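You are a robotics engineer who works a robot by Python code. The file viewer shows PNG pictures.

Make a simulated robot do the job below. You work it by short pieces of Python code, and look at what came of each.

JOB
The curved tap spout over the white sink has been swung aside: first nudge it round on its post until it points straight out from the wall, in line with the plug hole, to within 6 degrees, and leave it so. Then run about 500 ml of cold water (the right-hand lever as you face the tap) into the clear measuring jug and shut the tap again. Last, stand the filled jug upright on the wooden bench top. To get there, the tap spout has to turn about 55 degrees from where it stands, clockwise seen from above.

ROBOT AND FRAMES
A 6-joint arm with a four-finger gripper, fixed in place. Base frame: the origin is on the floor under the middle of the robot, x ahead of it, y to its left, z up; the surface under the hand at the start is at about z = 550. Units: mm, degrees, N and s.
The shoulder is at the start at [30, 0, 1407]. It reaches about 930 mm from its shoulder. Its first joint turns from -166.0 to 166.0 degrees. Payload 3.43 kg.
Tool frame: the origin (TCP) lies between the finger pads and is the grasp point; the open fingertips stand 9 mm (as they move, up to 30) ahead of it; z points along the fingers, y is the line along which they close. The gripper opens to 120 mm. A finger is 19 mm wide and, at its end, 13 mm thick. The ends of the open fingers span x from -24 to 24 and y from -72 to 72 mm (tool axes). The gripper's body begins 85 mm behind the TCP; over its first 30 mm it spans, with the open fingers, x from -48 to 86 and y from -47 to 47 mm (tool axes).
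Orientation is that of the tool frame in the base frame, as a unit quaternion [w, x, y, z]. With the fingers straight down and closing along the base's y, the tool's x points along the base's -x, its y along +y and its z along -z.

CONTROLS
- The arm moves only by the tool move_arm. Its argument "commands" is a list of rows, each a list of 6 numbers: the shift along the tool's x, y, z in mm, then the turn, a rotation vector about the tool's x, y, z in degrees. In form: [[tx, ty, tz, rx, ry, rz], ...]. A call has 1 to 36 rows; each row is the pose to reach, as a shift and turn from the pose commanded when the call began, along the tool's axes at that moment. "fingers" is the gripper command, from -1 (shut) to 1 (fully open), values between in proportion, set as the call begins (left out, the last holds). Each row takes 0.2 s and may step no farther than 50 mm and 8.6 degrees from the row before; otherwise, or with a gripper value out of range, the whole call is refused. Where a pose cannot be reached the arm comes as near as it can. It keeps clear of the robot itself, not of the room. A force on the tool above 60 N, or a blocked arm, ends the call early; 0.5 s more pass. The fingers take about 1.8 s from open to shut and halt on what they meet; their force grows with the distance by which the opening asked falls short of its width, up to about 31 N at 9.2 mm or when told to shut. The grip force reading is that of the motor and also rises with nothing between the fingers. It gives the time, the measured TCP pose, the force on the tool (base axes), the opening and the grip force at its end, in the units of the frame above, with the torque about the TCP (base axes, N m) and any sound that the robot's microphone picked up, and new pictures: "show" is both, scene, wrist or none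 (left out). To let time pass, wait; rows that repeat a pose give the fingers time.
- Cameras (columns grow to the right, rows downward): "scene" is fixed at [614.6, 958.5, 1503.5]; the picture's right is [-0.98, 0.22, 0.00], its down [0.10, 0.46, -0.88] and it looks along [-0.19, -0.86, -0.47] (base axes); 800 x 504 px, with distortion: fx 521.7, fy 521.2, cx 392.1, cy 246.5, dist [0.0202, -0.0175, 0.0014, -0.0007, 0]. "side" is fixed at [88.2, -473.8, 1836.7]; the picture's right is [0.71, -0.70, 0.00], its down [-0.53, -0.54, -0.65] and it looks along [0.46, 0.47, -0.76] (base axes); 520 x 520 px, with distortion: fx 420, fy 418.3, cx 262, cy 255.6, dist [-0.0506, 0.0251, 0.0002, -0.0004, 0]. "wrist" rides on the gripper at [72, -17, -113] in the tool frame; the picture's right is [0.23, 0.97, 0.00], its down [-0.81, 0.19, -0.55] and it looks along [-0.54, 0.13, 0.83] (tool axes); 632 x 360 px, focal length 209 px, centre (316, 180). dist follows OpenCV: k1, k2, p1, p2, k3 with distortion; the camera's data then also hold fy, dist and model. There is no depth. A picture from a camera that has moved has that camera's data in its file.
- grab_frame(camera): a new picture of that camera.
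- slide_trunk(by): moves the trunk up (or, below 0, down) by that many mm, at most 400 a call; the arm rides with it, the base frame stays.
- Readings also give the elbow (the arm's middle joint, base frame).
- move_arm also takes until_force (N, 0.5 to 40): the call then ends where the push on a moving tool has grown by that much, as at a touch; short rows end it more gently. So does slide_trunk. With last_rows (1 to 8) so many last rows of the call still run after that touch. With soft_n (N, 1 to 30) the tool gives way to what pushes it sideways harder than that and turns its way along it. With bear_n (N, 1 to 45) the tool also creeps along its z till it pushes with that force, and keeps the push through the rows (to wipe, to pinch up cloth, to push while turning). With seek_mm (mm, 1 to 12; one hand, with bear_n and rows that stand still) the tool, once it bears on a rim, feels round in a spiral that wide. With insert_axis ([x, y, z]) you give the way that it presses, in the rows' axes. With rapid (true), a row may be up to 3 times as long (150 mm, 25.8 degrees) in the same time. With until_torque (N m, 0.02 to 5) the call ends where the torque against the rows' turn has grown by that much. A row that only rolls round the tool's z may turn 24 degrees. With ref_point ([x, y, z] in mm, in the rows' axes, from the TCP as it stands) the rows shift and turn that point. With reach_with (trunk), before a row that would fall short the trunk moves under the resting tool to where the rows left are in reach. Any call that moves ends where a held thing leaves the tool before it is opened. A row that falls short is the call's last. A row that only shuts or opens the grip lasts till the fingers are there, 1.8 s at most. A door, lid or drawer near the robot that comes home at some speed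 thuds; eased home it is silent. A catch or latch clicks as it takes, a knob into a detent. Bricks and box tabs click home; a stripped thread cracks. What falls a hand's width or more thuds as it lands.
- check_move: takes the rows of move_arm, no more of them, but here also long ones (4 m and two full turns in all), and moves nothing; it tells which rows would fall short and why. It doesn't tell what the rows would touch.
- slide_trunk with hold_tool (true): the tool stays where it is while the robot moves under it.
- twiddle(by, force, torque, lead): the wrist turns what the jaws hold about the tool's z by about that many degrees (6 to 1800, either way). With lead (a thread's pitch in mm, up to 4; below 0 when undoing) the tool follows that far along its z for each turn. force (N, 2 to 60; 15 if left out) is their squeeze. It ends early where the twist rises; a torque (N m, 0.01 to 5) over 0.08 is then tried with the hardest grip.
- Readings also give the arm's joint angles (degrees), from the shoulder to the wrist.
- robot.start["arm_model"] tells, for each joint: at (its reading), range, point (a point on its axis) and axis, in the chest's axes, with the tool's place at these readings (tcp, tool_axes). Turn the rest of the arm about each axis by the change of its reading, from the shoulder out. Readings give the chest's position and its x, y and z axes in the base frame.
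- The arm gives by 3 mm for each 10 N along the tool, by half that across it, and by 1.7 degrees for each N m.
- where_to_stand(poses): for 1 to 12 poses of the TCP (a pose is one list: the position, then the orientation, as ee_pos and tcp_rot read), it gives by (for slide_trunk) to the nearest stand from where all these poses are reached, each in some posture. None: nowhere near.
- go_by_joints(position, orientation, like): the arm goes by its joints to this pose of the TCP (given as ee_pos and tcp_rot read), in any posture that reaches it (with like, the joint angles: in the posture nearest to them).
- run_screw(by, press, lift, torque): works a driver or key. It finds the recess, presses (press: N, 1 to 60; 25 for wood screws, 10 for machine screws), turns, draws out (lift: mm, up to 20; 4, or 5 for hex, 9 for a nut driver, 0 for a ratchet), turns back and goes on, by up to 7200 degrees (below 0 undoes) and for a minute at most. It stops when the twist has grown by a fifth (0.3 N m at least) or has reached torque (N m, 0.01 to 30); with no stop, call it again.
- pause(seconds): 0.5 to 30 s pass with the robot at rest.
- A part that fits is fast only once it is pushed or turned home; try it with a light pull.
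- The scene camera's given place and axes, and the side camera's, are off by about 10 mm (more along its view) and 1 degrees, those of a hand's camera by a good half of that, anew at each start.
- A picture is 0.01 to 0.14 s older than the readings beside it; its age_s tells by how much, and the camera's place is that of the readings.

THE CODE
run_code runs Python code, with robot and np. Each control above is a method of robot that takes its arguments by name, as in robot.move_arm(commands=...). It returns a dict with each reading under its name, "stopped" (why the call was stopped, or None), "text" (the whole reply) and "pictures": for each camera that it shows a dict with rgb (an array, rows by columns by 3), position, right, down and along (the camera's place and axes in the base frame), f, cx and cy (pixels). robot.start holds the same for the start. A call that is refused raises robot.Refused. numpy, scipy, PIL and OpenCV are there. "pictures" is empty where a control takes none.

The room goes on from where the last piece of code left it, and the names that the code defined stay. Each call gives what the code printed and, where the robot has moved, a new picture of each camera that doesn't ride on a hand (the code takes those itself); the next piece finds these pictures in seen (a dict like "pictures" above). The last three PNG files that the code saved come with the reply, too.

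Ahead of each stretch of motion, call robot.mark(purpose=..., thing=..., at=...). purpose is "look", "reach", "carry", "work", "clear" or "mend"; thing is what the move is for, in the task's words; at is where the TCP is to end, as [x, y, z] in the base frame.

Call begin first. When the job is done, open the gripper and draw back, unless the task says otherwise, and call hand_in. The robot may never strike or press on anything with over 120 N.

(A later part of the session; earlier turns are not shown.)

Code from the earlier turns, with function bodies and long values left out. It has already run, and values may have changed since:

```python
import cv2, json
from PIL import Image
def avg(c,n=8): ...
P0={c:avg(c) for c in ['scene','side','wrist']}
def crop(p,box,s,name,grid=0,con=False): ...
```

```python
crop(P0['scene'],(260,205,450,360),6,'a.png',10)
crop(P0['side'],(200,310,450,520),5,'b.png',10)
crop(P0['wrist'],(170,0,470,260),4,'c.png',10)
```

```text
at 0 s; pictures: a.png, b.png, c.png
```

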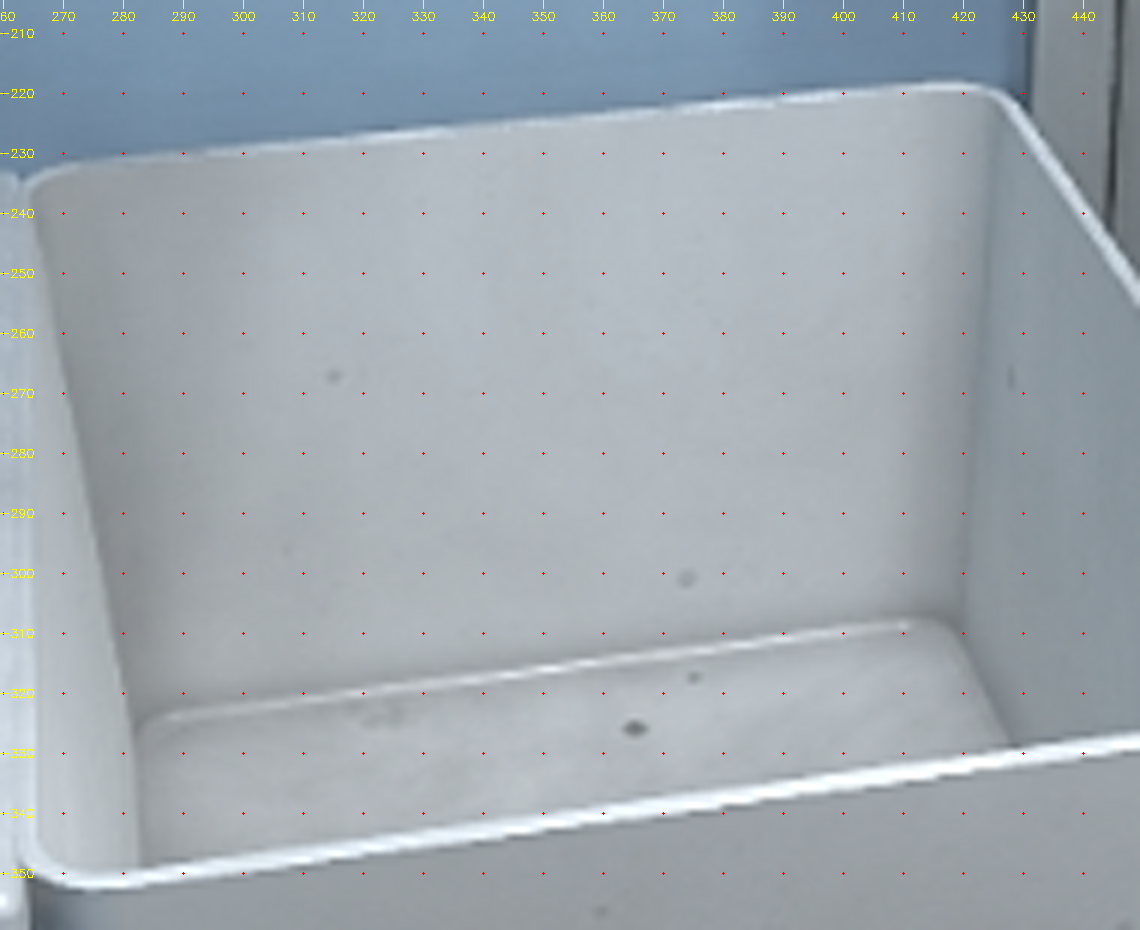

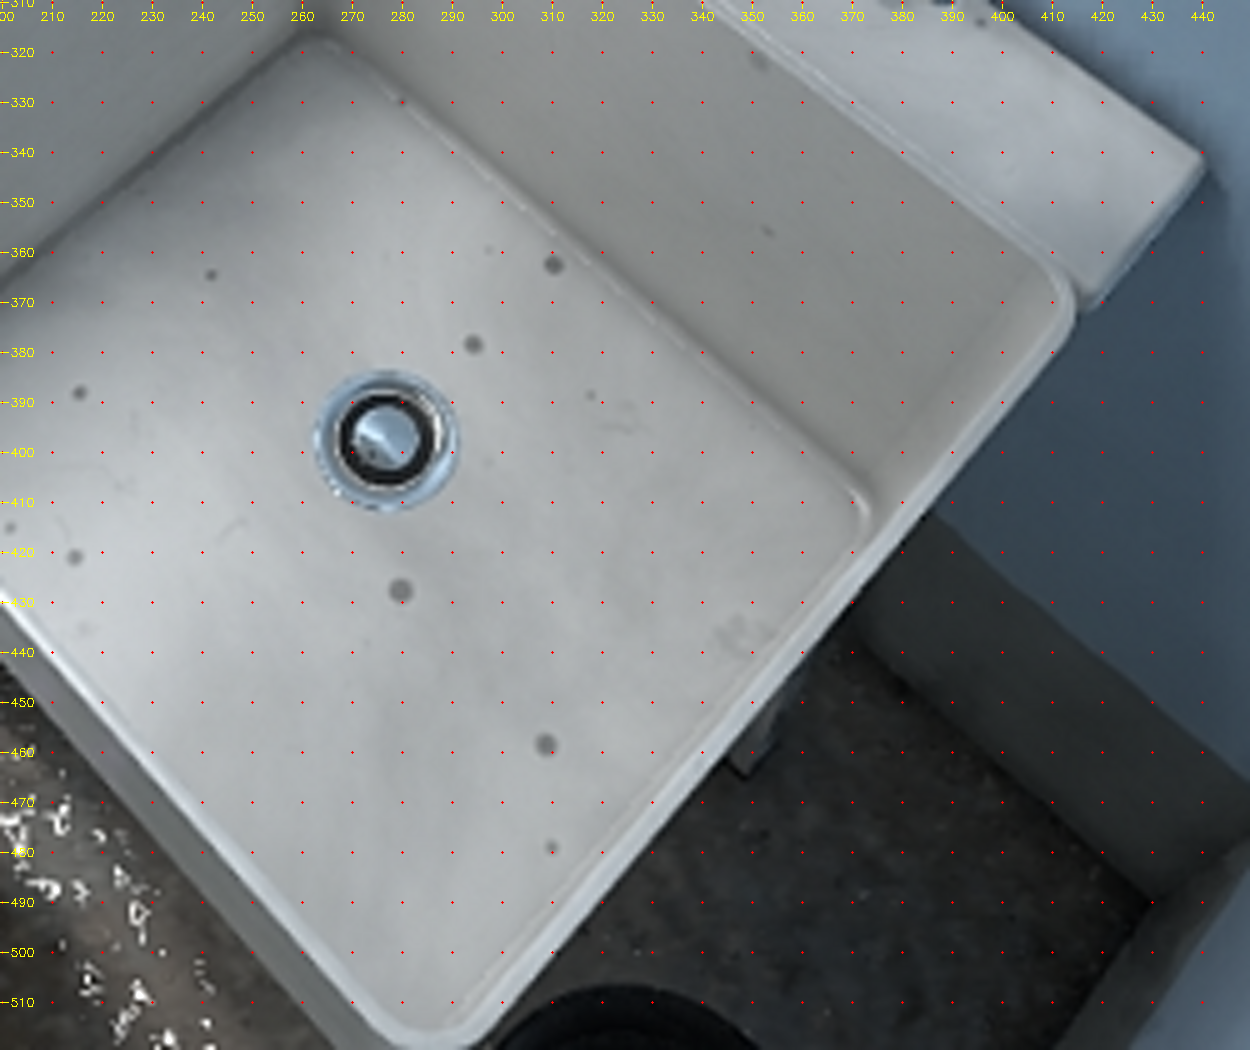

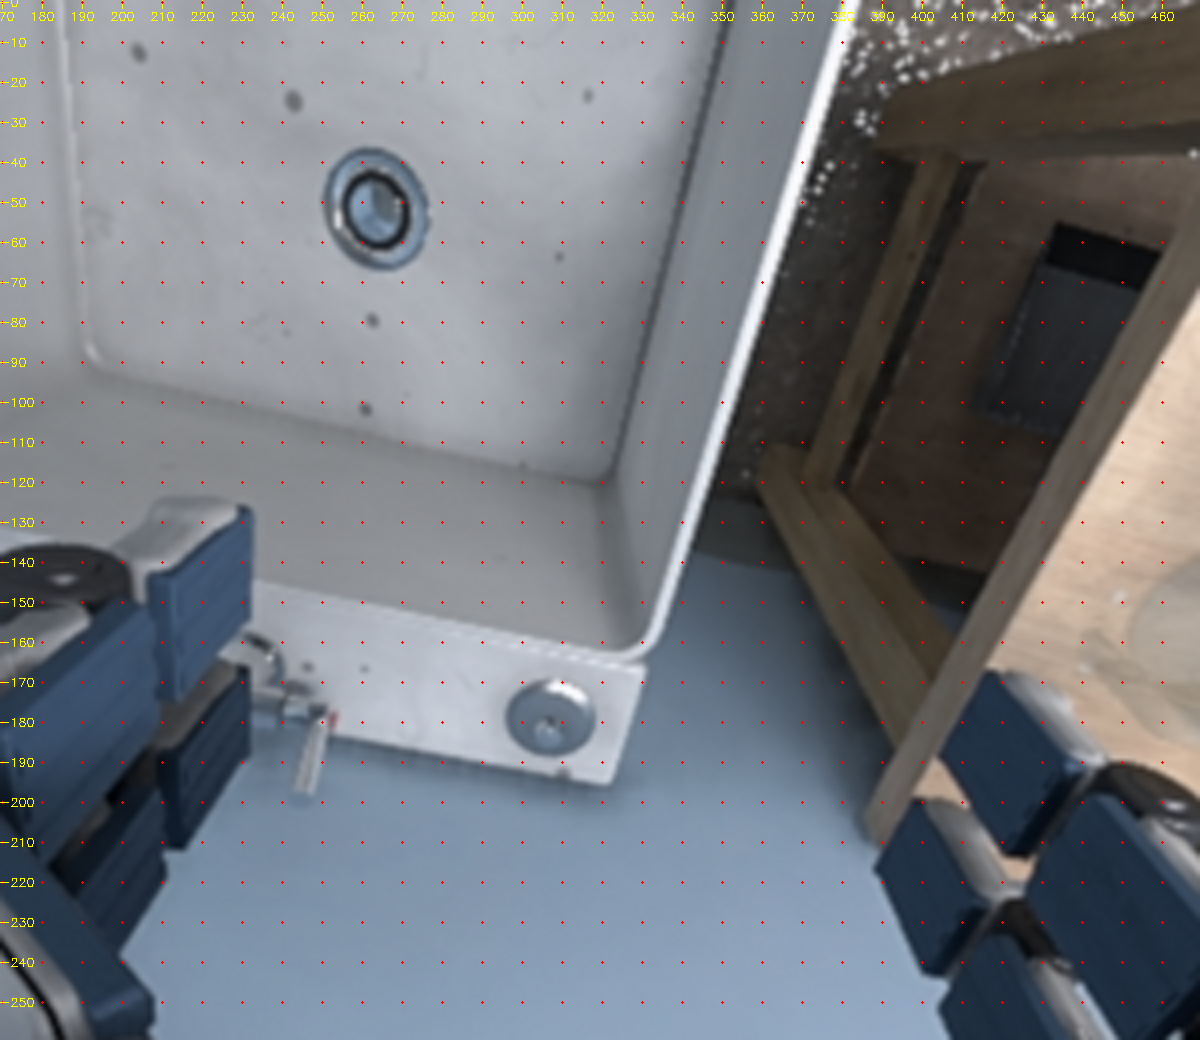

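```python
from scipy.spatial.transform import Rotation as Rot, Slerp
from scipy.optimize import least_squares
np.set_printoptions(precision=1,suppress=True,linewidth=160)
def q2R(q): return Rot.from_quat([q[1],q[2],q[3],q[0]]).as_matrix()
def R2q(R):
    q=Rot.from_matrix(R).as_quat(); return [q[3],q[0],q[1],q[2]]
CORR={c:np.zeros(6) for c in ['scene','side','wrist']}
def kind(p): return {800:'scene',520:'side',632:'wrist'}[p['rgb'].shape[1]]
def cam(p,corr=None):
    c=(corr or CORR)[kind(p)]
    R=np.array([p['right'],p['down'],p['along']]).T
    u,s,vt=np.linalg.svd(R); R=u@vt
    return np.array(p['position'])+R@c[:3], R@Rot.from_rotvec(np.radians(c[3:])).as_matrix()
def proj(p,X,corr=None,CR=None):
    C,R=CR or cam(p,corr); Y=(np.atleast_2d(X)-C)@R
    x=Y[:,0]/Y[:,2]; y=Y[:,1]/Y[:,2]
    if 'dist' in p:
        k1,k2,p1,p2,k3=p['dist']; r2=x*x+y*y; g=1+k1*r2+k2*r2**2
        x,y=x*g+2*p1*x*y+p2*(r2+2*x*x), y*g+p1*(r2+2*y*y)+2*p2*x*y
    return np.c_[p['f']*x+p['cx'],p.get('fy',p['f'])*y+p['cy']]
def ray(p,uv):
    C,R=cam(p)
    K=np.array([[p['f'],0,p['cx']],[0,p.get('fy',p['f']),p['cy']],[0,0,1.]])
    xy=cv2.undistortPoints(np.array([[uv]],float),K,np.array(p.get('dist',np.zeros(5)),float))[0,0]
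    d=R@np.r_[xy,1]; return C,d/np.linalg.norm(d)
def tri(*obs):
    A=np.zeros((3,3)); b=np.zeros(3)
    for p,uv in obs:
        C,d=ray(p,uv); M=np.eye(3)-np.outer(d,d); A+=M; b+=M@C
    X=np.linalg.solve(A,b)
    X=least_squares(lambda X:np.concatenate([proj(p,X)[0]-uv for p,uv in obs]),X).x
    return X,[float(np.round(np.linalg.norm(proj(p,X)[0]-uv),2)) for p,uv in obs]
def onz(p,uv,z,ax=2):
    C,d=ray(p,uv); return C+d*(z-C[ax])/d[ax]
S,D,W=P0['scene'],P0['side'],P0['wrist']
OBS={
'st1':[(S,(238,292.9)),(D,(334,283.5)),(W,(246.4,166.2))],
'st2':[(S,(241.1,301.8)),(D,(321.7,277.1)),(W,(260.6,166.7))],
'st3':[(S,(207.7,349.3)),(D,(295,238.5)),(W,(310.2,192.8))],
'plug':[(S,(233.3,339)),(D,(289.7,249.5)),(W,(307.2,178.9))],
'ledgeBL':[(S,(203,363.8)),(D,(287.7,232.3)),(W,(322.3,196))],
'ledgeFL':[(S,(263.3,355.7)),(D,(264,249.8)),(W,(331.3,165.8))],
'ledgeBR':[(S,(222.6,236.5)),(D,(441,341.7)),(W,(131.8,160.5))],
'ledgeFR':[(S,(262.5,233.2)),(D,(417,369.5)),(W,(122,123.8))],
'wspot':[(S,(568.3,455.8)),(D,(73.1,257.2)),(W,(583.3,10.2))],
'sponge':[(S,(527,431)),(D,(92.2,246.9)),(W,(560,37.8))],
'drain':[(D,(276.9,397.7)),(W,(263.6,52.1))],
'f1':[(D,(294.2,378.4)),(W,(262.6,79.6))],
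'f2':[(D,(310.3,362.4)),(W,(260.9,101.9))],
'f3':[(D,(241.7,364.5)),(W,(309.4,63.6))],
'f4':[(D,(215.5,388.1)),(W,(316.5,23.5))],
'f5':[(D,(279.7,427.7)),(W,(242.9,24.8))],
'f6':[(S,(365.3,325.8)),(D,(308.7,458.5)),(W,(204.2,12.7))],
'f7':[(S,(375.2,317.4)),(D,(309.8,479))],
'ws2':[(S,(352.4,448.4)),(D,(172.6,220.2)),(W,(449.4,148.8))],
'ws3':[(S,(316.8,459.3)),(D,(183.5,211.3)),(W,(440.6,166.6))],
'red':[(S,(232.1,281.2)),(W,(252.8,179.3))],
'tip':[(S,(273,178)),(D,(386.3,307.5)),(W,(99,148.5))],
}
T0=(np.array(robot.start['ee_pos']),q2R(robot.start['tcp_rot']))
# tool-fixed points (pose, tool coords, picture, pixel, sigma)
TOBS=[]
for x,uv in [(24,(196.5,188.3)),(5,(203.5,184.3)),(-5,(206.8,182.3)),(-24,(213.5,178.5))]: TOBS.append((T0,(x,59.7,9),D,uv,.8))
TOBS+=[(T0,(-24,-59.7,9),S,(335.5,125.3),.8),(T0,(-24,68,9),S,(345.3,144.3),1),(T0,(24,68,9),S,(373.5,143.3),1)]
for x,uv in [(24,(232.5,126.5)),(5,(232.5,154)),(-5,(232,166)),(-24,(232,188))]: TOBS.append((T0,(x,-59.7,9),W,uv,2))
for x,uv in [(24,(416.5,167.5)),(5,(404,188)),(-5,(398.5,199)),(-24,(388.5,217))]: TOBS.append((T0,(x,59.7,9),W,uv,2))
LEVEL=[['st1','st2','st3'],['wspot','ws2','ws3'],['ledgeBL','ledgeFL','ledgeBR','ledgeFR']]
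def BA(verbose=True):
    global CORR,PT
    names=list(OBS); X0=np.array([tri(*OBS[n])[0] for n in names])
    def un(v): return {c:v[6*i:6*i+6] for i,c in enumerate(['scene','side','wrist'])},v[18:].reshape(-1,3)
    def res(v):
        co,X=un(v); r=[]; cache={}
        def CR(p):
            if id(p) not in cache: cache[id(p)]=cam(p,co)
            return cache[id(p)]
        for n,x in zip(names,X):
            for p,uv in OBS[n]: r.append((proj(p,x,CR=CR(p))[0]-uv)/(1.0 if n.startswith('ledge') or n in('tip','sponge','plug') else .35))
        for T,x,p,uv,s in TOBS: r.append((proj(p,T[0]+T[1]@np.array(x),CR=CR(p))[0]-uv)/s)
        for g in LEVEL:
            z=np.array([X[names.index(n)][2] for n in g]); r.append((z-z.mean())/1.)
        for c in co:
            k=.55 if c=='wrist' else 1
            r.append(co[c]/(k*np.array([7,7,12,.7,.7,.7])))
        return np.concatenate(r)
    o=least_squares(res,np.r_[np.concatenate([CORR[c] for c in ['scene','side','wrist']]),X0.ravel()],loss='soft_l1',f_scale=2)
    CORR,X=un(o.x); PT=dict(zip(names,X))
    print({c:np.round(v,2).tolist() for c,v in CORR.items()},o.cost)
    if verbose:
        for n in names: print(n,PT[n],[float(np.round(np.linalg.norm(proj(p,PT[n])[0]-uv),2)) for p,uv in OBS[n]])
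        print([ (proj(p,T[0]+T[1]@np.array(x))[0]-uv).round(1).tolist() for T,x,p,uv,s in TOBS])
BA()
```

```text
{'scene': [2.55, -4.67, 1.43, 0.43, -0.24, -0.09], 'side': [-4.36, 4.76, 3.92, -0.4, 0.28, -0.17], 'wrist': [-4.39, -3.26, -1.84, 0.18, -0.24, -0.05]} 12.42531004945403
st1 [ 738.2 -107.6  862.6] [0.06, 0.03, 0.11]
st2 [730.2 -68.1 862.8] [0.06, 0.12, 0.07]
st3 [787.   89.3 863. ] [0.1, 0.16, 0.21]
plug [739.9  69.  864.4] [0.05, 0.26, 0.32]
ledgeBL [792.7 127.5 859.4] [0.18, 0.34, 0.46]
ledgeFL [683.2 127.  859.3] [0.52, 1.09, 0.24]
ledgeBR [ 794.1 -423.6  859.4] [0.46, 0.1, 0.59]
ledgeFR [ 684.5 -421.6  859.3] [0.03, 1.11, 1.13]
wspot [245.2 485.5 883.4] [0.15, 0.08, 0.13]
sponge [297.8 453.4 912.2] [0.47, 0.98, 0.79]
drain [ 474.3 -149.9  553.6] [0.11, 0.11]
f1 [ 559.3 -144.8  555.4] [0.02, 0.02]
f2 [ 638.1 -144.   555.4] [0.02, 0.02]
f3 [471.6   8.  555.8] [0.01, 0.01]
f4 [357.9   6.3 555.3] [0.01, 0.01]
f5 [ 414.6 -220.5  554.5] [0.05, 0.05]
f6 [ 411.3 -338.8  554.2] [0.02, 0.08, 0.07]
f7 [ 373.3 -376.7  553.5] [0.03, 0.03]
ws2 [550.8 404.7 883.3] [0.03, 0.14, 0.09]
ws3 [603.7 412.6 882.8] [0.22, 0.7, 0.13]
red [742.9 -76.7 912.6] [0.07, 0.09]
tip [ 636.1 -303.2 1059.1] [1.29, 0.51, 0.93]
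[[-0.4, 0.3], [-0.3, 0.2], [0.1, 0.0], [0.3, -0.2], [0.1, -0.2], [-0.3, 0.0], [-0.1, -0.7], [0.6, -1.0], [0.2, -0.4], [0.5, 0.8], [0.2, 1.2], [0.1, -1.9], [-0.3, 0.2], [-0.9, -0.1], [-1.4, 0.3]]
at 0 s; pictures: none, as the robot has not moved
```

```python
print('base',tri((S,(236.3,282.3)),(D,(346.5,290.3))), onz(S,(236.3,282.3),865),onz(D,(346.5,290.3),865))
print('bodytop',tri((S,(231.7,250.5)),(D,(351.5,273.3))))
print('hot tip',tri((W,(245.3,198.5)),(D,(332.3,246))))
print('blue',onz(D,(370.8,295.3),743,0),'cold tip',onz(D,(378,278),743,0),'cold root',onz(D,(370,292),743,0),'hot tip',onz(D,(332.3,246),743,0),'hot root',onz(D,(331.7,265),743,0))
for uv in [(134.3,350),(170,318),(143,366),(200,430),(270,511),(300,513),(400,397),(250,259)]: print(uv,onz(D,uv,860))
for uv in [(493,316),(470,325),(350,343),(350,223),(440,237),(300,349)]: print(uv,onz(S,uv,860))
print('bench',onz(S,(560,385.3),883),onz(S,(186,448),883),onz(S,(647,503),883))
# spout model
def spout(v,n=60):
    px,py,a,R,zc,zt=v; d=np.array([-np.cos(np.radians(a)),-np.sin(np.radians(a)),0]); b=np.array([px,py,0]); ez=np.array([0,0,1.])
    return np.array([b+ez*z for z in np.linspace(940,zc,n)]+[b+d*R*(1-np.cos(t))+ez*(zc+R*np.sin(t)) for t in np.linspace(0,np.pi,2*n)]+[b+2*R*d+ez*z for z in np.linspace(zc,zt,n//2)])
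def cdist(c,uv):
    a=c[:-1]; e=c[1:]-a; t=np.clip(((uv-a)*e).sum(1)/((e*e).sum(1)+1e-9),0,1); q=a+e*t[:,None]-uv
    d=np.linalg.norm(q,axis=1); i=d.argmin(); return d[i]*np.sign(e[i,0]*q[i,1]-e[i,1]*q[i,0]+1e-12)
sp=[(S,[(227.7,220),(221.7,190),(221.3,165),(227,143),(238,131.5),(249,129),(261,133.5),(269,147),(272,165)]),
    (D,[(354,263),(358.5,245),(364,224),(372,218),(384,228),(392,250),(394.3,275),(390,297)]),
    (W,[(80,158),(55,172),(40.5,187),(37.5,203),(43,222),(55,237),(78,250),(100,256.5),(125,258)])]
def rs(v):
    c=spout(v); r=[]
    for p,uvs in sp:
        cc=proj(p,c); r+=[cdist(cc,np.array(u)) for u in uvs]
    for p,uv in OBS['tip']: r+=list(proj(p,c[-1])[0]-uv)
    return r
o=least_squares(rs,[742,-148,55,94,1100,1059]); SV=o.x; print(SV,np.round(o.fun,1))
def over(p,curves,box,s,name,con=False,grid=10):
    crop(p,box,s,name,grid,con); a=np.array(Image.open(name))
    for c in curves:
        for u in (proj(p,np.array(c))-box[:2]+.5)*s:
            if np.all(np.abs(u)<1e4): cv2.circle(a,(int(u[0]),int(u[1])),1,(0,255,0),-1)
    Image.fromarray(a).save(name)
def circ(x,y,z,r,n=90):
    t=np.linspace(0,2*np.pi,n); return np.c_[x+r*np.cos(t),y+r*np.sin(t),np.full(n,z)]
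rim=[(S,[(356,373.4),(370,375.2),(380,378.7),(390,386),(397,395),(400,405),(315,390),(310,399),(308.3,412),(312,424),(320,433)]),
     (D,[(150,188.5),(158,187.5),(164,185),(171,180),(172.5,172),(168,166.5),(140,186.5)]),
     (W,[(482,195),(484,186),(490,178),(501,169),(515,162.5),(529,160),(540,163.5),(495.5,207.5),(514,205.5),(524,200.7)])]
bot=[(S,[(326,499),(384,501),(392.5,485)]),(D,[(160,220.7),(153,219),(148.5,215),(168,219),(174,214.5),(176.3,209)]),(W,[(451,159),(454,150),(461,142),(474,136.7),(484,138)])]
def rj(v):
    x,y,zt,rt,rb=v; r=[]
    for p,uvs in rim: cc=proj(p,circ(x,y,zt,rt)); r+=[cdist(cc,np.array(u)) for u in uvs]
    for p,uvs in bot: cc=proj(p,circ(x,y,884,rb)); r+=[cdist(cc,np.array(u)) for u in uvs]
    return r
o=least_squares(rj,[555,460,1020,58,47]); JV=o.x; print(JV,np.round(o.fun,1))
cs=[circ(JV[0],JV[1],JV[2],JV[3]),circ(JV[0],JV[1],884,JV[4])]
over(S,cs,(290,355,420,504),7,'a.png',True); over(D,cs,(120,150,210,235),12,'b.png',True); over(W,cs,(425,125,565,220),9,'c.png',True)
```

```text
base (array([ 743. , -149.1,  866.6]), [0.16, 0.2]) [ 743.7 -152.2  865. ] [ 743.4 -148.6  865. ]
bodytop (array([ 741.7, -151.3,  949.4]), [0.49, 0.59])
hot tip (array([744.2, -73.8, 992.6]), [0.16, 0.19])
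blue [ 743.  -220.9  914.8] cold tip [ 743.  -223.5  993.5] cold root [ 743.  -215.8  924.8] hot tip [743.  -74.7 995. ] hot root [743.  -84.9 923.1]
(134.3, 350) [209.3 113.7 860. ]
(170, 318) [332.5 127.9 860. ]
(143, 366) [200.1  61.2 860. ]
(200, 430) [ 203.1 -158.9  860. ]
(270, 511) [ 201.9 -382.7  860. ]
(300, 513) [ 242.5 -427.5  860. ]
(400, 397) [ 590.8 -432.   860. ]
(250, 259) [630.1 128.8 860. ]
(493, 316) [202.8 100.6 860. ]
(470, 325) [262.  120.8 860. ]
(350, 343) [514.9 126.5 860. ]
(350, 223) [ 433.2 -434.7  860. ]
(440, 237) [ 201.5 -288.5  860. ]
(300, 349) [612.6 123.8 860. ]
bench [183.7 347.7 883. ] [791.4 349.7 883. ] [181.5 577.1 883. ]
[ 741.3 -148.4   55.5   93.5 1114.5 1059.7] [-0.5  0.7 -0.4  0.6 -0.3 -1.4 -0.1  0.2  0.1 -0.4 -0.1  0.6 -0.2 -0.4 -0.4 -0.5  0.1 -0.  -0.5  0.7 -0.1 -0.1  0.6  0.1  0.2 -0.1  0.5  1.1 -0.8 -0.1 -0.7
  0.6]
[ 552.8  465.2 1027.1   57.8   47.6] [-0.3  0.   0.2  0.9  0.7  0.  -0.8  0.   0.7  0.2 -0.4 -0.1 -0.1  0.2 -0.3  0.1 -0.2 -0.2  0.5  0.   0.1 -0.2 -0.4 -0.8 -0.1 -0.3 -0.8 -0.4  0.   0.8 -0.7
 -0.   0.5  0.7 -0.   0.2  0.2  0.6  0.1 -0.8 -0.8 -0.5]
at 0 s; pictures: a.png, b.png, c.png
```

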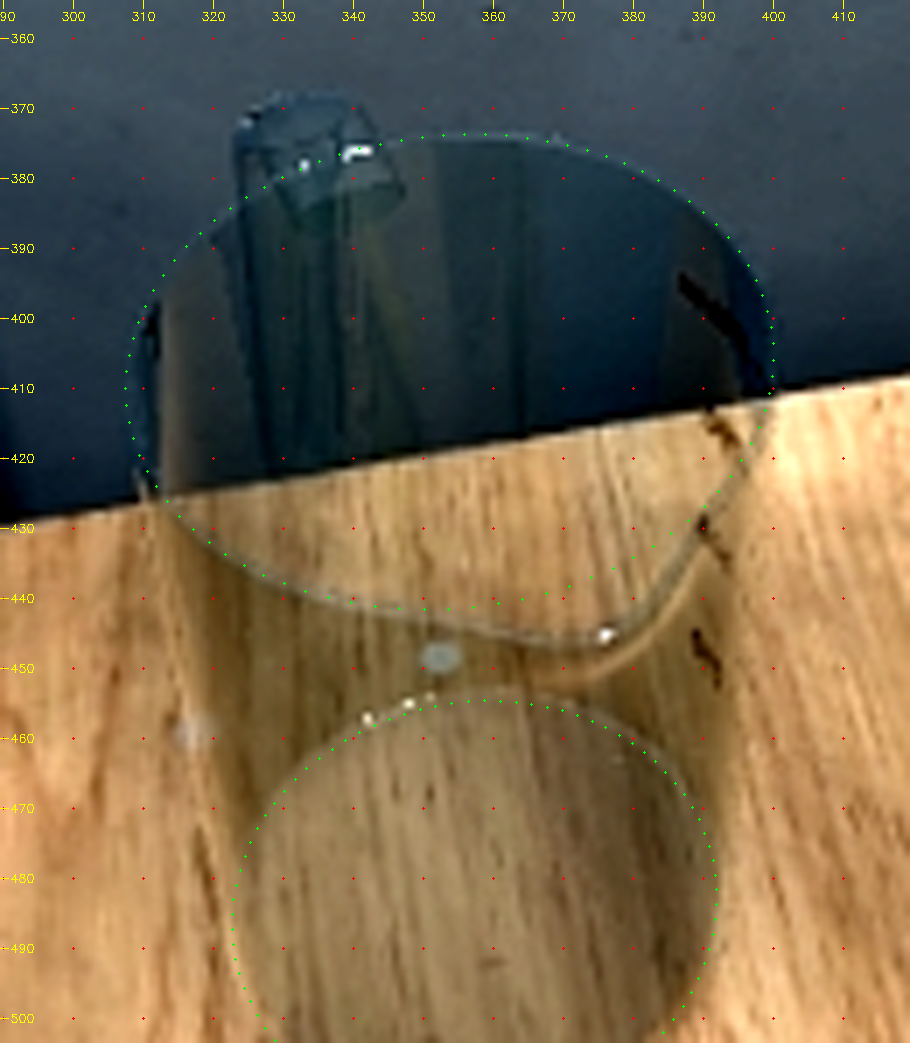

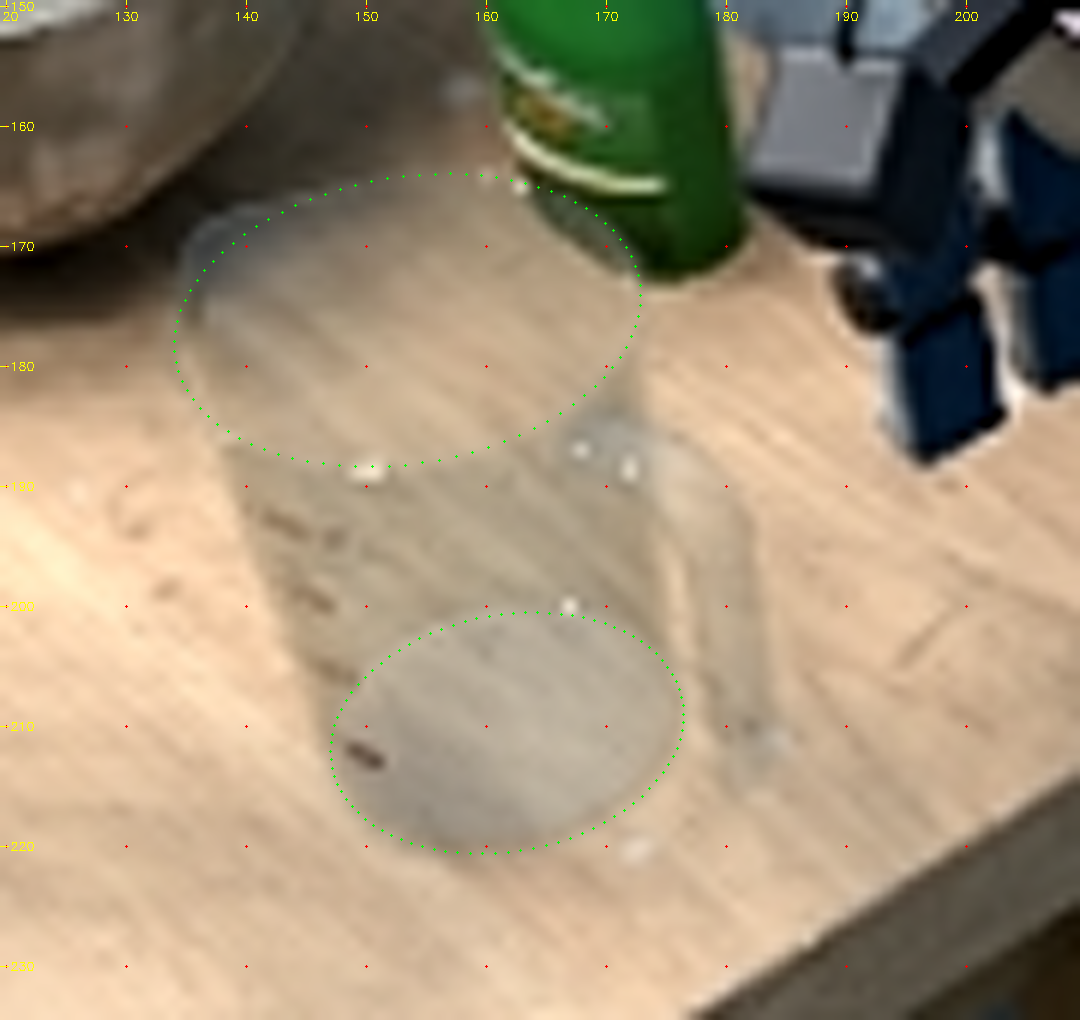

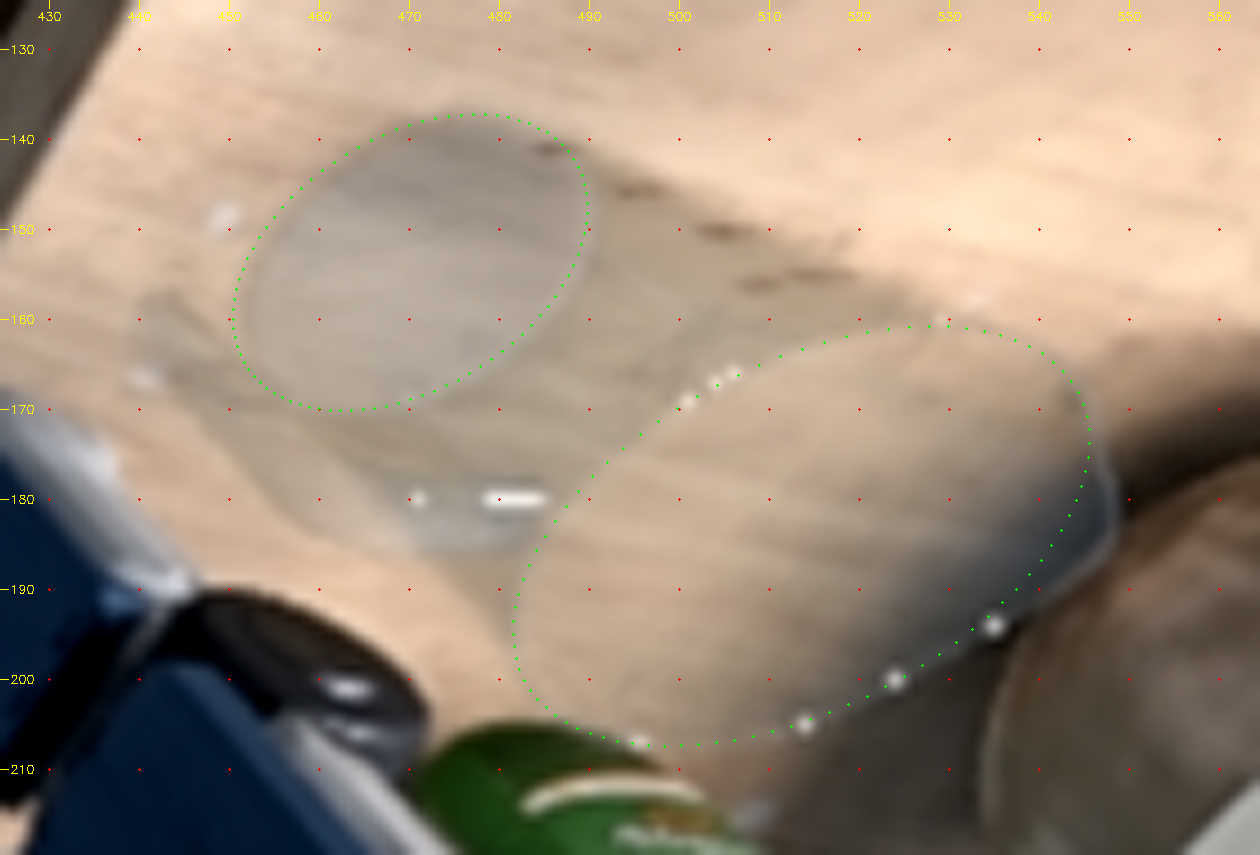

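```python
print('lip',tri((S,(375,447.5)),(W,(548.5,183)),(D,(136.5,169))))
print('handle top',tri((S,(331,372)),(D,(178,189.5)),(W,(461,180))))
print('handle end',onz(D,(182.3,214),375,1),onz(W,(442,159),375,1))
def oncone(p,uv,c,zb,near=True,rb=47.5,rt=57.9,H=144):
    C,d=ray(p,uv); t=np.linspace(50,2000,40000); X=C+t[:,None]*d
    f=np.hypot(X[:,0]-c[0],X[:,1]-c[1])-(rb+(rt-rb)*(X[:,2]-zb)/H)
    i=np.where(f<0)[0]
    return X[i[0] if near else i[-1]] if len(i) else X[f.argmin()]
for a,b,c in [((150,212.5),(486,141),(390.5,448)),((147.5,205.7),(495.5,145.7),(391.5,432)),((145.5,199.3),(505,150.2),(392.5,416)),((143.3,193),(515.5,155),None)]:
    print('mark',oncone(D,a,JV,883),tri((D,a),(W,b)))
# drum
top=[(D,[(60,279),(90,289.5),(110,312),(118,340)]),(S,[(497,121),(520,138),(580,149),(640,143)])]
def rd(v):
    r=[]
    for p,uvs in top[:1]+[(S,[(498,122),(670,128)])]: cc=proj(p,circ(v[0],0,v[1],v[2])); r+=[cdist(cc,np.array(u)) for u in uvs]
    return r
o=least_squares(rd,[0,1190,185]); print('drum',o.x,o.fun)
dv=o.x
over(S,[circ(dv[0],0,z,dv[2],200) for z in (dv[1],1000,950)],(440,0,720,400),3,'a.png',grid=0)
AM=robot.start['arm_model']; AT=np.array(AM['at']); AP=np.array(AM['point']); AX=np.array(AM['axis']); RNG=np.array(AM['range'])
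def fk(q,cz=1406.7,full=False):
    R=np.eye(3); t=np.zeros(3); pts=[]
    for i in range(7):
        pts.append(R@AP[i]+t)
        if i==2: continue
        Ri=Rot.from_rotvec(AX[i]/np.linalg.norm(AX[i])*np.radians(q[i]-AT[i])).as_matrix()
        t=t+R@(AP[i]-Ri@AP[i]); R=R@Ri
    c=np.array([.7,-.5,cz]); p=R@np.array(AM['tcp'])+t+c; Rt=R@np.array(AM['tool_axes']).T
    return (p,Rt,np.array(pts)+c) if full else (p,Rt)
def ik(p,R,q0,cz=1406.7):
    idx=[0,1,3,4,5,6]; q0=np.array(q0,float)
    def f(x):
        q=np.zeros(7); q[idx]=x; a,b=fk(q,cz); return np.r_[a-p,Rot.from_matrix(b@R.T).as_rotvec()*300,(x-q0[idx])*.002]
    o=least_squares(f,np.clip(q0[idx],RNG[idx,0]+.01,RNG[idx,1]-.01),bounds=(RNG[idx,0],RNG[idx,1])); q=np.zeros(7); q[idx]=o.x
    return q,np.linalg.norm(o.fun[:6])
def Rz(a): return Rot.from_euler('z',a,degrees=True).as_matrix()
def Ry(a): return Rot.from_euler('y',a,degrees=True).as_matrix()
def Rx(a): return Rot.from_euler('x',a,degrees=True).as_matrix()
RD=np.diag([-1.,1,-1])
def ori(az,tilt,roll=0): return Rz(az)@Ry(-tilt)@RD@Rz(roll)
for cz in (1407,1347):
  for th in (45,50,55):
    print(cz,th,'bench',ik(np.array([553,465,978]),ori(41.6,th),[-40,60,0,70,0,-20,0],cz),'sink',ik(np.array([568,-149,650]),ori(-15.5,th),[15,110,0,40,0,-30,0],cz))
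print(robot.where_to_stand(poses=[[553,465,978]+R2q(ori(41.6,50)),[568,-149,650]+R2q(ori(-15.5,50)),[743,-222,980]+R2q(ori(20,45))])['text'])
```

```text
lip (array([ 536.8,  535.1, 1025.2]), [2.07, 3.15, 0.69])
handle top (array([ 573.5,  375.3, 1008.4]), [0.62, 1.99, 1.09])
handle end [573.1 375.  916.2] [569.  375.  919.1]
mark [504.7 451.8 915.8] (array([502.5, 447.3, 920.6]), [0.08, 0.05])
mark [502.5 451.6 946.4] (array([501.6, 449.4, 948.4]), [0.04, 0.03])
mark [500.9 449.8 975.1] (array([499.2, 445.9, 978.3]), [0.11, 0.06])
mark [ 499.1  449.1 1001.8] (array([ 497.1,  444.5, 1005.5]), [0.13, 0.08])
drum [   6.5 1239.   167. ] [ 0.1 -0.5  0.4  0.2 -0.4 -0. ]
1407 45 bench (array([-41.7,  79.6,   0. ,  75.7,   0.3, -20.3,  -0.2]), np.float64(1.0578439993609373e-05)) sink (array([ 15.4, 118. ,   0. ,  53.5,   0.1, -32.6,  -0. ]), np.float64(59.721885241733055))
1407 50 bench (array([-41.7,  80.8,   0. ,  77.6,   0.2, -28.4,  -0.1]), np.float64(2.0207614661294232e-05)) sink (array([ 15.4, 118. ,   0. ,  55.5,   0.1, -38.2,  -0. ]), np.float64(69.43918591151292))
1407 55 bench (array([-41.8,  82.4,   0. ,  78.6,   0.2, -36. ,  -0.1]), np.float64(3.084720876469413e-05)) sink (array([ 15.4, 118. ,   0. ,  57.3,   0.1, -43.4,  -0. ]), np.float64(80.50407194878122))
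1347 45 bench (array([-41.7,  70.7,   0. ,  82.9,   0.3, -18.6,  -0.2]), np.float64(1.0536458615674404e-05)) sink (array([ 15.4, 118. ,   0. ,  53.1,   0.1, -35.7,  -0. ]), np.float64(5.652245895144077))
1347 50 bench (array([-41.7,  71.7,   0. ,  85.2,   0.3, -26.9,  -0.1]), np.float64(2.274099238368668e-05)) sink (array([ 15.4, 118. ,   0. ,  55.6,   0.1, -42.2,  -0. ]), np.float64(16.284048788928843))
1347 55 bench (array([-41.8,  73.2,   0. ,  86.6,   0.2, -34.8,  -0.1]), np.float64(3.362262786140331e-05)) sink (array([ 15.4, 118. ,   0. ,  57.7,   0.1, -48.1,  -0. ]), np.float64(28.30628202997146))
by: -200.0
at 0 s; pictures: scene, side, a.png
```

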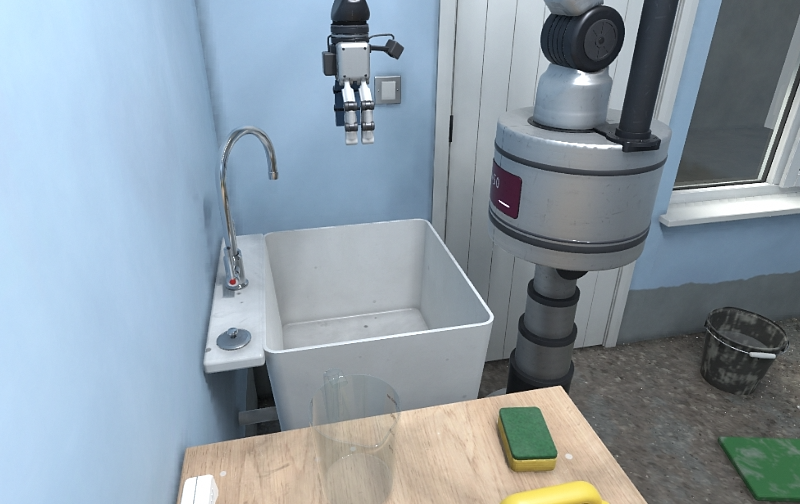

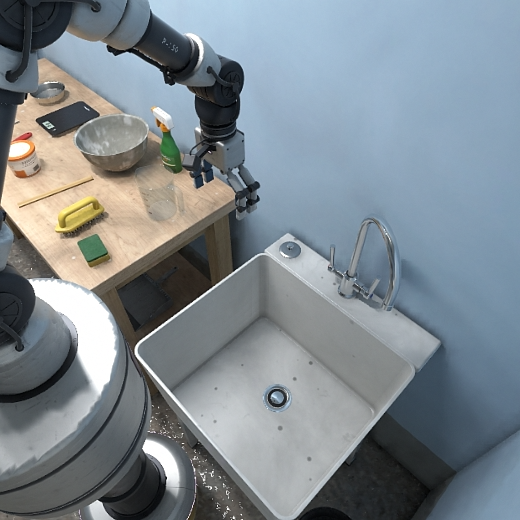

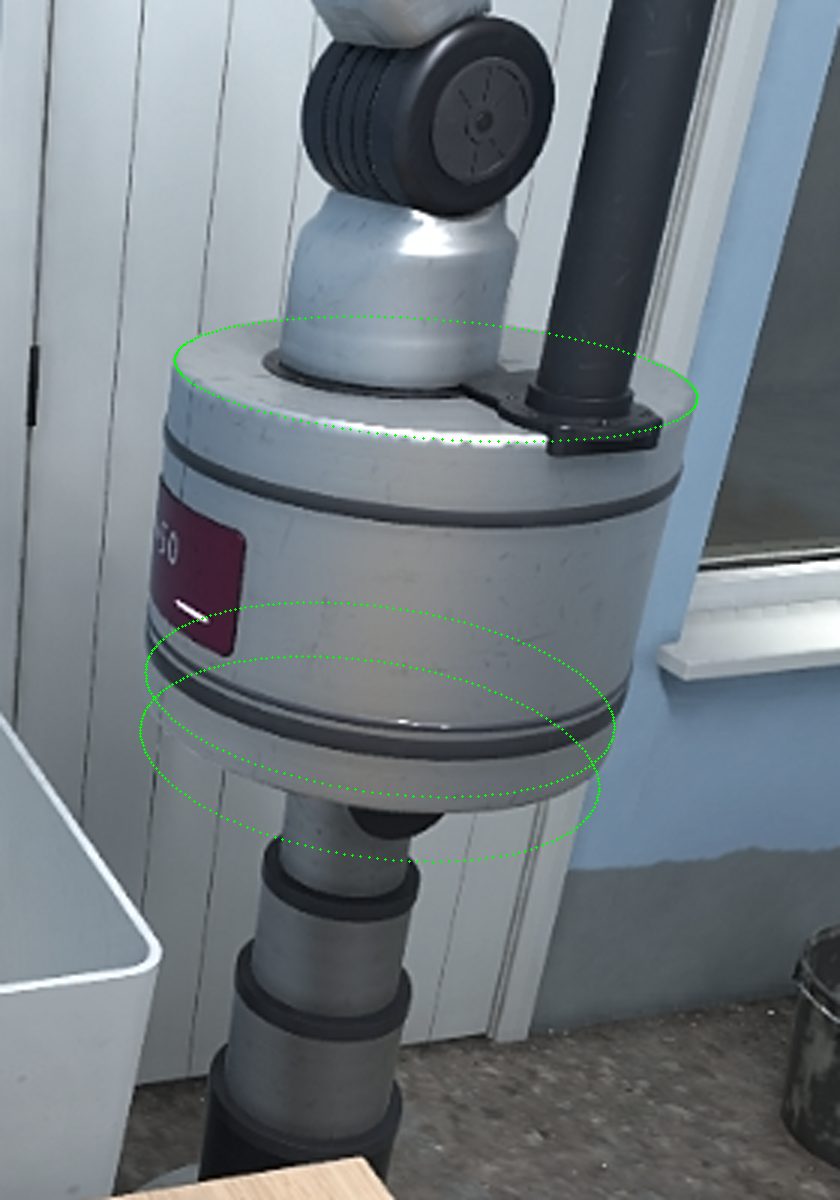

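```python
print('side wall',onz(D,(430,490),0), onz(S,(430,345),0))
POST=np.array([742.,-149.,0]); RS=187.
def tube(a,z=1105): return POST+np.array([-RS*np.cos(np.radians(a)),-RS*np.sin(np.radians(a)),z])
def pushpose(a,az,off=(0,-50.2,-12)):
    R=ori(az,65); return tube(a)-R@np.array(off),R
cz=1267
q=np.array([35,60,0,85,50,-60,-30.])
for a,az,off in [(55.5,25,(0,-30,60)),(55.5,25,(0,-45,-12)),(40,18,(0,-50,-12)),(20,9,(0,-50,-12)),(0,0,(0,-50,-12)),(0,0,(0,-40,50))]:
    p,R=pushpose(a,az,off); q,e=ik(p,R,q,cz); print(a,p,q,round(e,2),fk(q,cz,True)[2][[3,5]].ravel())
for th in (40,45,50,55):
    for p,az in [([553,465,978],41.6),([500,200,1030],23),([530,0,1000],0),([530,-50,850],-5),([568,-149,650],-15.5)]:
        q,e=ik(np.array(p),ori(az,th),[-az,80,0,70,0,-30,0],cz); print(th,p,q,round(e,2),fk(q,cz,True)[2][[3,5]].ravel())
for az in (0,10,20,30):
  for th in (30,45,60,75):
    q,e=ik(np.array([743,-222,980]),ori(az,th),[25,80,0,50,50,-30,-40],cz); print(az,th,q,round(e,2),fk(q,cz,True)[2][[3,5]].ravel())
```

```text
side wall [ 804.5 -696.2    0. ] [  30.1 -882.     0. ]
55.5 [ 574.1 -298.9 1130.4] [ 49.2  49.    0.   93.4 -94.1 -61.   42.2] 0.0 [ 221.  -220.9 1471.   370.4 -393.9 1235.2]
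55.5 [ 626.9 -257.7 1099.9] [ 41.9  53.5   0.   90.7 -87.2 -56.6  40.2] 0.0 [ 258.6 -205.1 1447.6  423.2 -352.7 1204.7]
40 [ 593.6 -218.3 1099.9] [ 39.5  46.2   0.  108.8 -71.  -53.9  26.1] 0.0 [ 247.6 -179.  1485.   379.9 -287.7 1204.7]
20 [ 569.2 -161.9 1099.9] [ 31.8  40.4   0.  125.5 -46.5 -54.8  11.2] 0.0 [ 249.3 -136.3 1512.3  347.2 -197.  1204.7]
0 [ 565.9  -99.  1099.9] [ 17.6  37.9   0.  134.6 -18.9 -57.9   2.7] 0.0 [ 265.4  -75.  1523.4  341.1  -99.  1204.7]
0 [ 509.7 -109.  1126.1] [ 23.1  30.5   0.  144.5 -24.1 -60.5   2.2] 0.0 [ 225.1  -83.5 1552.9  284.9 -109.  1230.9]
40 [553, 465, 978] [-41.7  59.5   0.   85.7   1.   -5.2  -0.9] 0.0 [ 272.   214.8 1414.7  433.8  359.2 1168. ]
40 [500, 200, 1030] [-23.2  36.5   0.  130.2   0.3 -26.8  -0.1] 0.0 [ 251.4   94.1 1529.2  353.3  137.7 1220. ]
40 [530, 0, 1000] [ -0.1  41.2   0.  131.3   0.1 -32.5  -0. ] 0.0 [ 291.4   -0.1 1508.7  370.6   -0.  1190. ]
40 [530, -50, 850] [  6.   67.5   0.  118.7  -0.9 -46.2  -0.1] 0.0 [ 369.6  -36.  1368.4  371.2  -36.1 1040. ]
40 [568, -149, 650] [ 15.4 101.    0.   75.3   0.1 -36.3  -0. ] 0.0 [ 358.5  -91.  1163.3  414.4 -106.4  840. ]
45 [553, 465, 978] [-41.7  59.7   0.   89.2   0.4 -13.9  -0.3] 0.0 [ 272.4  215.2 1413.6  421.9  348.6 1153.4]
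45 [500, 200, 1030] [-23.2  38.2   0.  132.9   0.2 -36.1  -0.1] 0.0 [ 258.4   97.1 1522.   338.6  131.5 1205.4]
45 [530, 0, 1000] [ -0.1  43.2   0.  133.6   0.1 -41.9  -0. ] 0.0 [ 299.9   -0.1 1499.2  354.6   -0.  1175.4]
45 [530, -50, 850] [  6.   70.    0.  119.7  -0.9 -54.7  -0.2] 0.0 [ 373.7  -36.7 1353.3  355.3  -34.7 1025.4]
45 [568, -149, 650] [ 15.4 103.1   0.   75.2   0.1 -43.4  -0. ] 0.0 [ 354.5  -89.9 1150.5  399.  -102.1  825.4]
50 [553, 465, 978] [-41.7  60.4   0.   92.    0.3 -22.4  -0.2] 0.0 [ 273.7  216.4 1409.5  410.9  338.9 1137.4]
50 [500, 200, 1030] [-23.2  40.5   0.  135.    0.2 -45.5  -0. ] 0.0 [ 267.6  101.1 1511.8  325.1  125.8 1189.4]
50 [530, 0, 1000] [ -0.1  45.9   0.  135.4   0.1 -51.3   0. ] 0.0 [ 310.4   -0.1 1486.5  340.    -0.  1159.4]
50 [530, -50, 850] [  6.1  72.9   0.  120.1  -0.9 -62.9  -0.3] 0.0 [ 377.6  -37.4 1335.8  340.7  -33.4 1009.4]
50 [568, -149, 650] [ 15.4 105.7   0.   74.3   0.1 -50.    0. ] 0.0 [ 349.2  -88.4 1135.8  384.9  -98.2  809.4]
55 [553, 465, 978] [-41.8  61.6   0.   94.1   0.2 -30.7  -0.1] 0.0 [ 275.9  218.4 1402.6  401.1  330.1 1120.2]
55 [500, 200, 1030] [-23.2  43.4   0.  136.5   0.2 -54.9   0. ] 0.0 [ 278.6  105.9 1498.5  313.   120.6 1172.2]
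55 [530, 0, 1000] [ -0.1  49.1   0.  136.6   0.1 -60.6   0. ] 0.0 [ 322.1   -0.  1470.6  326.9   -0.  1142.2]
55 [530, -50, 850] [  6.1  76.1   0.  119.8  -1.  -70.8  -0.3] 0.0 [ 380.8  -38.  1316.3  327.6  -32.3  992.2]
55 [568, -149, 650] [ 15.4 108.6   0.   72.5   0.1 -56.1   0. ] 0.0 [ 342.4  -86.5 1119.2  372.2  -94.7  792.2]
0 30 [ 20.6  69.2   0.   57.1  22.7  27.2 -38.5] 0.0 [ 352.3 -121.6 1358.1  619.  -222.  1194.8]
0 45 [  22.4   66.1    0.    72.8   95.6   15.7 -112.1] 0.0 [ 343.3 -129.5 1376.7  567.6 -222.  1155.4]
0 60 [ 24.   68.4   0.   80.1 -40.5 -32.9  23.1] 0.0 [ 343.5 -139.8 1362.8  528.2 -222.  1104. ]
0 75 [ 25.1  74.7   0.   80.3 -30.9 -52.9  13. ] 0.0 [ 348.4 -149.4 1324.5  503.5 -222.  1044.2]
10 30 [ 22.4  71.2   0.   52.7  29.   33.6 -53.5] 0.0 [ 351.3 -132.5 1345.9  620.9 -243.5 1194.8]
10 45 [  25.    68.2    0.    67.8   79.4   24.4 -104.8] 0.0 [ 340.6 -145.2 1364.1  570.3 -252.5 1155.4]
10 60 [ 27.3  70.6   0.   74.3 -62.3 -36.4  36. ] 0.0 [ 337.9 -159.3 1349.7  531.5 -259.3 1104. ]
10 75 [ 28.9  76.9   0.   73.9 -48.9 -53.7  22.3] 0.0 [ 339.5 -171.1 1311.1  507.1 -263.6 1044.2]
20 30 [ 23.9  74.5   0.   45.6  31.3  41.8 -64.2] 0.0 [ 351.2 -142.5 1326.1  626.5 -264.4 1194.8]
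20 45 [  27.2   71.5    0.    60.1   68.    34.  -101.3] 0.0 [ 339.3 -159.2 1344.3  578.2 -282.  1155.4]
20 60 [ 30.   74.    0.   65.7 -81.4 -42.2  47.6] 0.0 [ 333.8 -175.7 1328.8  541.2 -295.5 1104. ]
20 75 [ 31.9  80.5   0.   64.1 -66.2 -56.2  33.2] 0.0 [ 331.9 -188.1 1288.9  517.9 -303.9 1044.2]
30 30 [ 25.1  79.9   0.   34.   31.2  52.3 -71.5] 0.0 [ 351.8 -151.  1292.8  635.6 -284.  1194.8]
30 45 [ 28.9  76.4   0.   48.9  58.9  45.  -99. ] 0.0 [ 339.3 -170.7 1313.9  591.1 -309.7 1155.4]
30 60 [ 32.   79.3   0.   53.  -97.2 -50.4  57.9] 0.0 [ 331.1 -188.3 1296.3  557.  -329.4 1104. ]
30 75 [ 34.1  86.4   0.   49.4 -82.  -61.3  45.6] 0.0 [ 325.  -199.5 1252.2  535.5 -341.8 1044.2]
at 0 s; pictures: none, as the robot has not moved
```

```python
from scipy.interpolate import PchipInterpolator, CubicSpline
def pose(r): return np.array(r['ee_pos'],float),q2R(r['tcp_rot'])
def show(r): print({k:r[k] for k in ['t','stopped','ee_pos','force','torque','finger_gap','gripper_force','joint angles','chest position']})
def rows_of(poses,base=None):
    p0,R0=base or CMD
    return [np.r_[R0.T@(p-p0),np.degrees(Rot.from_matrix(R0.T@R).as_rotvec())].round(3).tolist() for p,R in poses]
def timed(fn,vmm=38,vdeg=6.5,acc=3,dec=3,N=400):
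    s=np.linspace(0,1,N); ps=[fn(x) for x in s]
    c=np.r_[0,np.cumsum([max(np.linalg.norm(b[0]-a[0])/vmm,np.degrees(Rot.from_matrix(a[1].T@b[1]).magnitude())/vdeg)+1e-9 for a,b in zip(ps,ps[1:])])]
    n=1
    while True:
        v=np.array([min(1,(i+1)/(acc+1),(n-i)/(dec+1)) for i in range(n)])
        if v.sum()>=c[-1]: break
        n+=1
    return [fn(x) for x in np.interp(np.cumsum(v)/v.sum()*c[-1],c,s)]
def go(poses,**k):
    global CMD,last
    last=robot.move_arm(commands=rows_of(poses),**k)
    CMD=poses[-1] if not last['stopped'] else pose(last)
    print(last['text']); m=pose(last)
    print('err',m[0]-poses[-1][0],np.degrees(Rot.from_matrix(m[1]@poses[-1][1].T).as_rotvec()).round(2).tolist())
    return last
def sim(poses,q,cz,pr=True):
    out=[]
    for p,R in poses:
        q,e=ik(p,R,q,cz); out.append(q)
        if pr: print(p,q,round(e,1))
    return out
def sst(x,a=0,b=1):
    x=np.clip((x-a)/(b-a),0,1); return x*x*(3-2*x)
def paz(p): return np.degrees(np.arctan2(p[1]+.6,p[0]-31))
def bez(P,s):
    P=np.array(P,float)
    while len(P)>1: P=P[:-1]*(1-s)+P[1:]*s
    return P[0]
pe,Re=pushpose(55.5,15,(0,-35,-12))
robot.mark(purpose='reach',thing='tap spout',at=pe.round().tolist())
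last=robot.slide_trunk(by=-140); print(last['text'])
CMD=pose(last); CZ=last['chest position'][2]
p0=CMD[0].copy()
def f1(s):
    p=bez([p0,[490,-120,1130],pe-Re[:,2]*120,pe],s)
    w=sst(s,.3,.92)
    return p,ori(paz(p)*(1-w)+15*w,65*(1-(1-min(s/.9,1))**1.6),5.2*(1-sst(s,0,.3)))
ps=timed(f1); print(len(ps)); sim(ps,last['joint angles'],CZ)
print(robot.check_move(commands=rows_of(ps))['text'])
```

```text
t: 2.3
ee_pos: [481.8, 40.8, 1128.9]
tcp_rot: [0.0, -0.001, 1.0, -0.001]
force: [0.5, -0.2, -0.7]
torque: [0.01, 0.01, -0.02]
finger_gap: 119.4
gripper_force: 0.1
joint angles: [-5.1, 25.9, 0.0, 106.7, 0.0, 47.3, 5.1]
elbow: [217.8, 15.5, 1568.3]
trunk travel left (down, up): [-179.0, 261.0]
chest position: [-0.2, -0.5, 1267.8]
chest axes: [[1.0, 0.0, 0.0], [0.0, 1.0, 0.0], [0.0, 0.0, 1.0]]
17
[ 482.1   34.8 1128.9] [ -4.5  25.    0.  108.1   0.   45.5   5.2] 0.0
[ 482.9   22.5 1129.1] [ -2.9  23.4   0.  110.8   0.   41.4   5. ] 0.0
[ 484.4    3.  1129.5] [ -0.4  21.3   0.  114.8   0.   35.2   4.3] 0.0
[ 487.   -24.2 1130.2] [  3.   19.    0.  119.6   0.   26.6   3. ] 0.0
[ 490.6  -52.5 1131.1] [  6.5  17.4   0.  123.8   0.   17.9   1.5] 0.0
[ 495.2  -81.2 1132. ] [  9.9  16.8   0.  127.2   0.    9.2   0.3] 0.0
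[ 500.9 -109.5 1132.9] [ 13.1  17.1   0.  129.7   4.7   0.6  -4.7] 0.0
[ 508.6 -140.5 1133.7] [ 17.1  18.6   0.  131.4 -10.5  -8.8   8.4] 0.0
[ 518.8 -171.9 1134. ] [ 22.5  21.3   0.  131.8 -20.9 -18.8  13.2] 0.0
[ 529.6 -197.9 1133.5] [ 28.2  24.8   0.  130.3 -32.5 -27.4  17.2] 0.0
[ 540.8 -218.6 1132.2] [ 33.2  28.8   0.  127.1 -43.7 -34.4  20.4] 0.0
[ 552.9 -235.8 1130.1] [ 37.4  33.    0.  122.3 -54.1 -40.3  23.5] 0.0
[ 567.  -250.5 1126.8] [ 40.5  37.8   0.  116.1 -63.5 -45.6  26.9] 0.0
[ 587.1 -263.4 1120.8] [ 42.5  43.5   0.  107.8 -71.8 -50.4  30.7] 0.0
[ 612.1 -269.4 1111.4] [ 41.9  48.2   0.  100.5 -75.  -51.8  33.6] 0.0
[ 629.2 -268.3 1103.9] [ 40.5  50.4   0.   97.3 -74.5 -50.9  34.6] 0.0
[ 637.5 -266.5 1099.9] [ 39.8  51.4   0.   95.9 -74.  -50.3  35. ] 0.0
every row is in reach
at 2 s; pictures: scene, side
```

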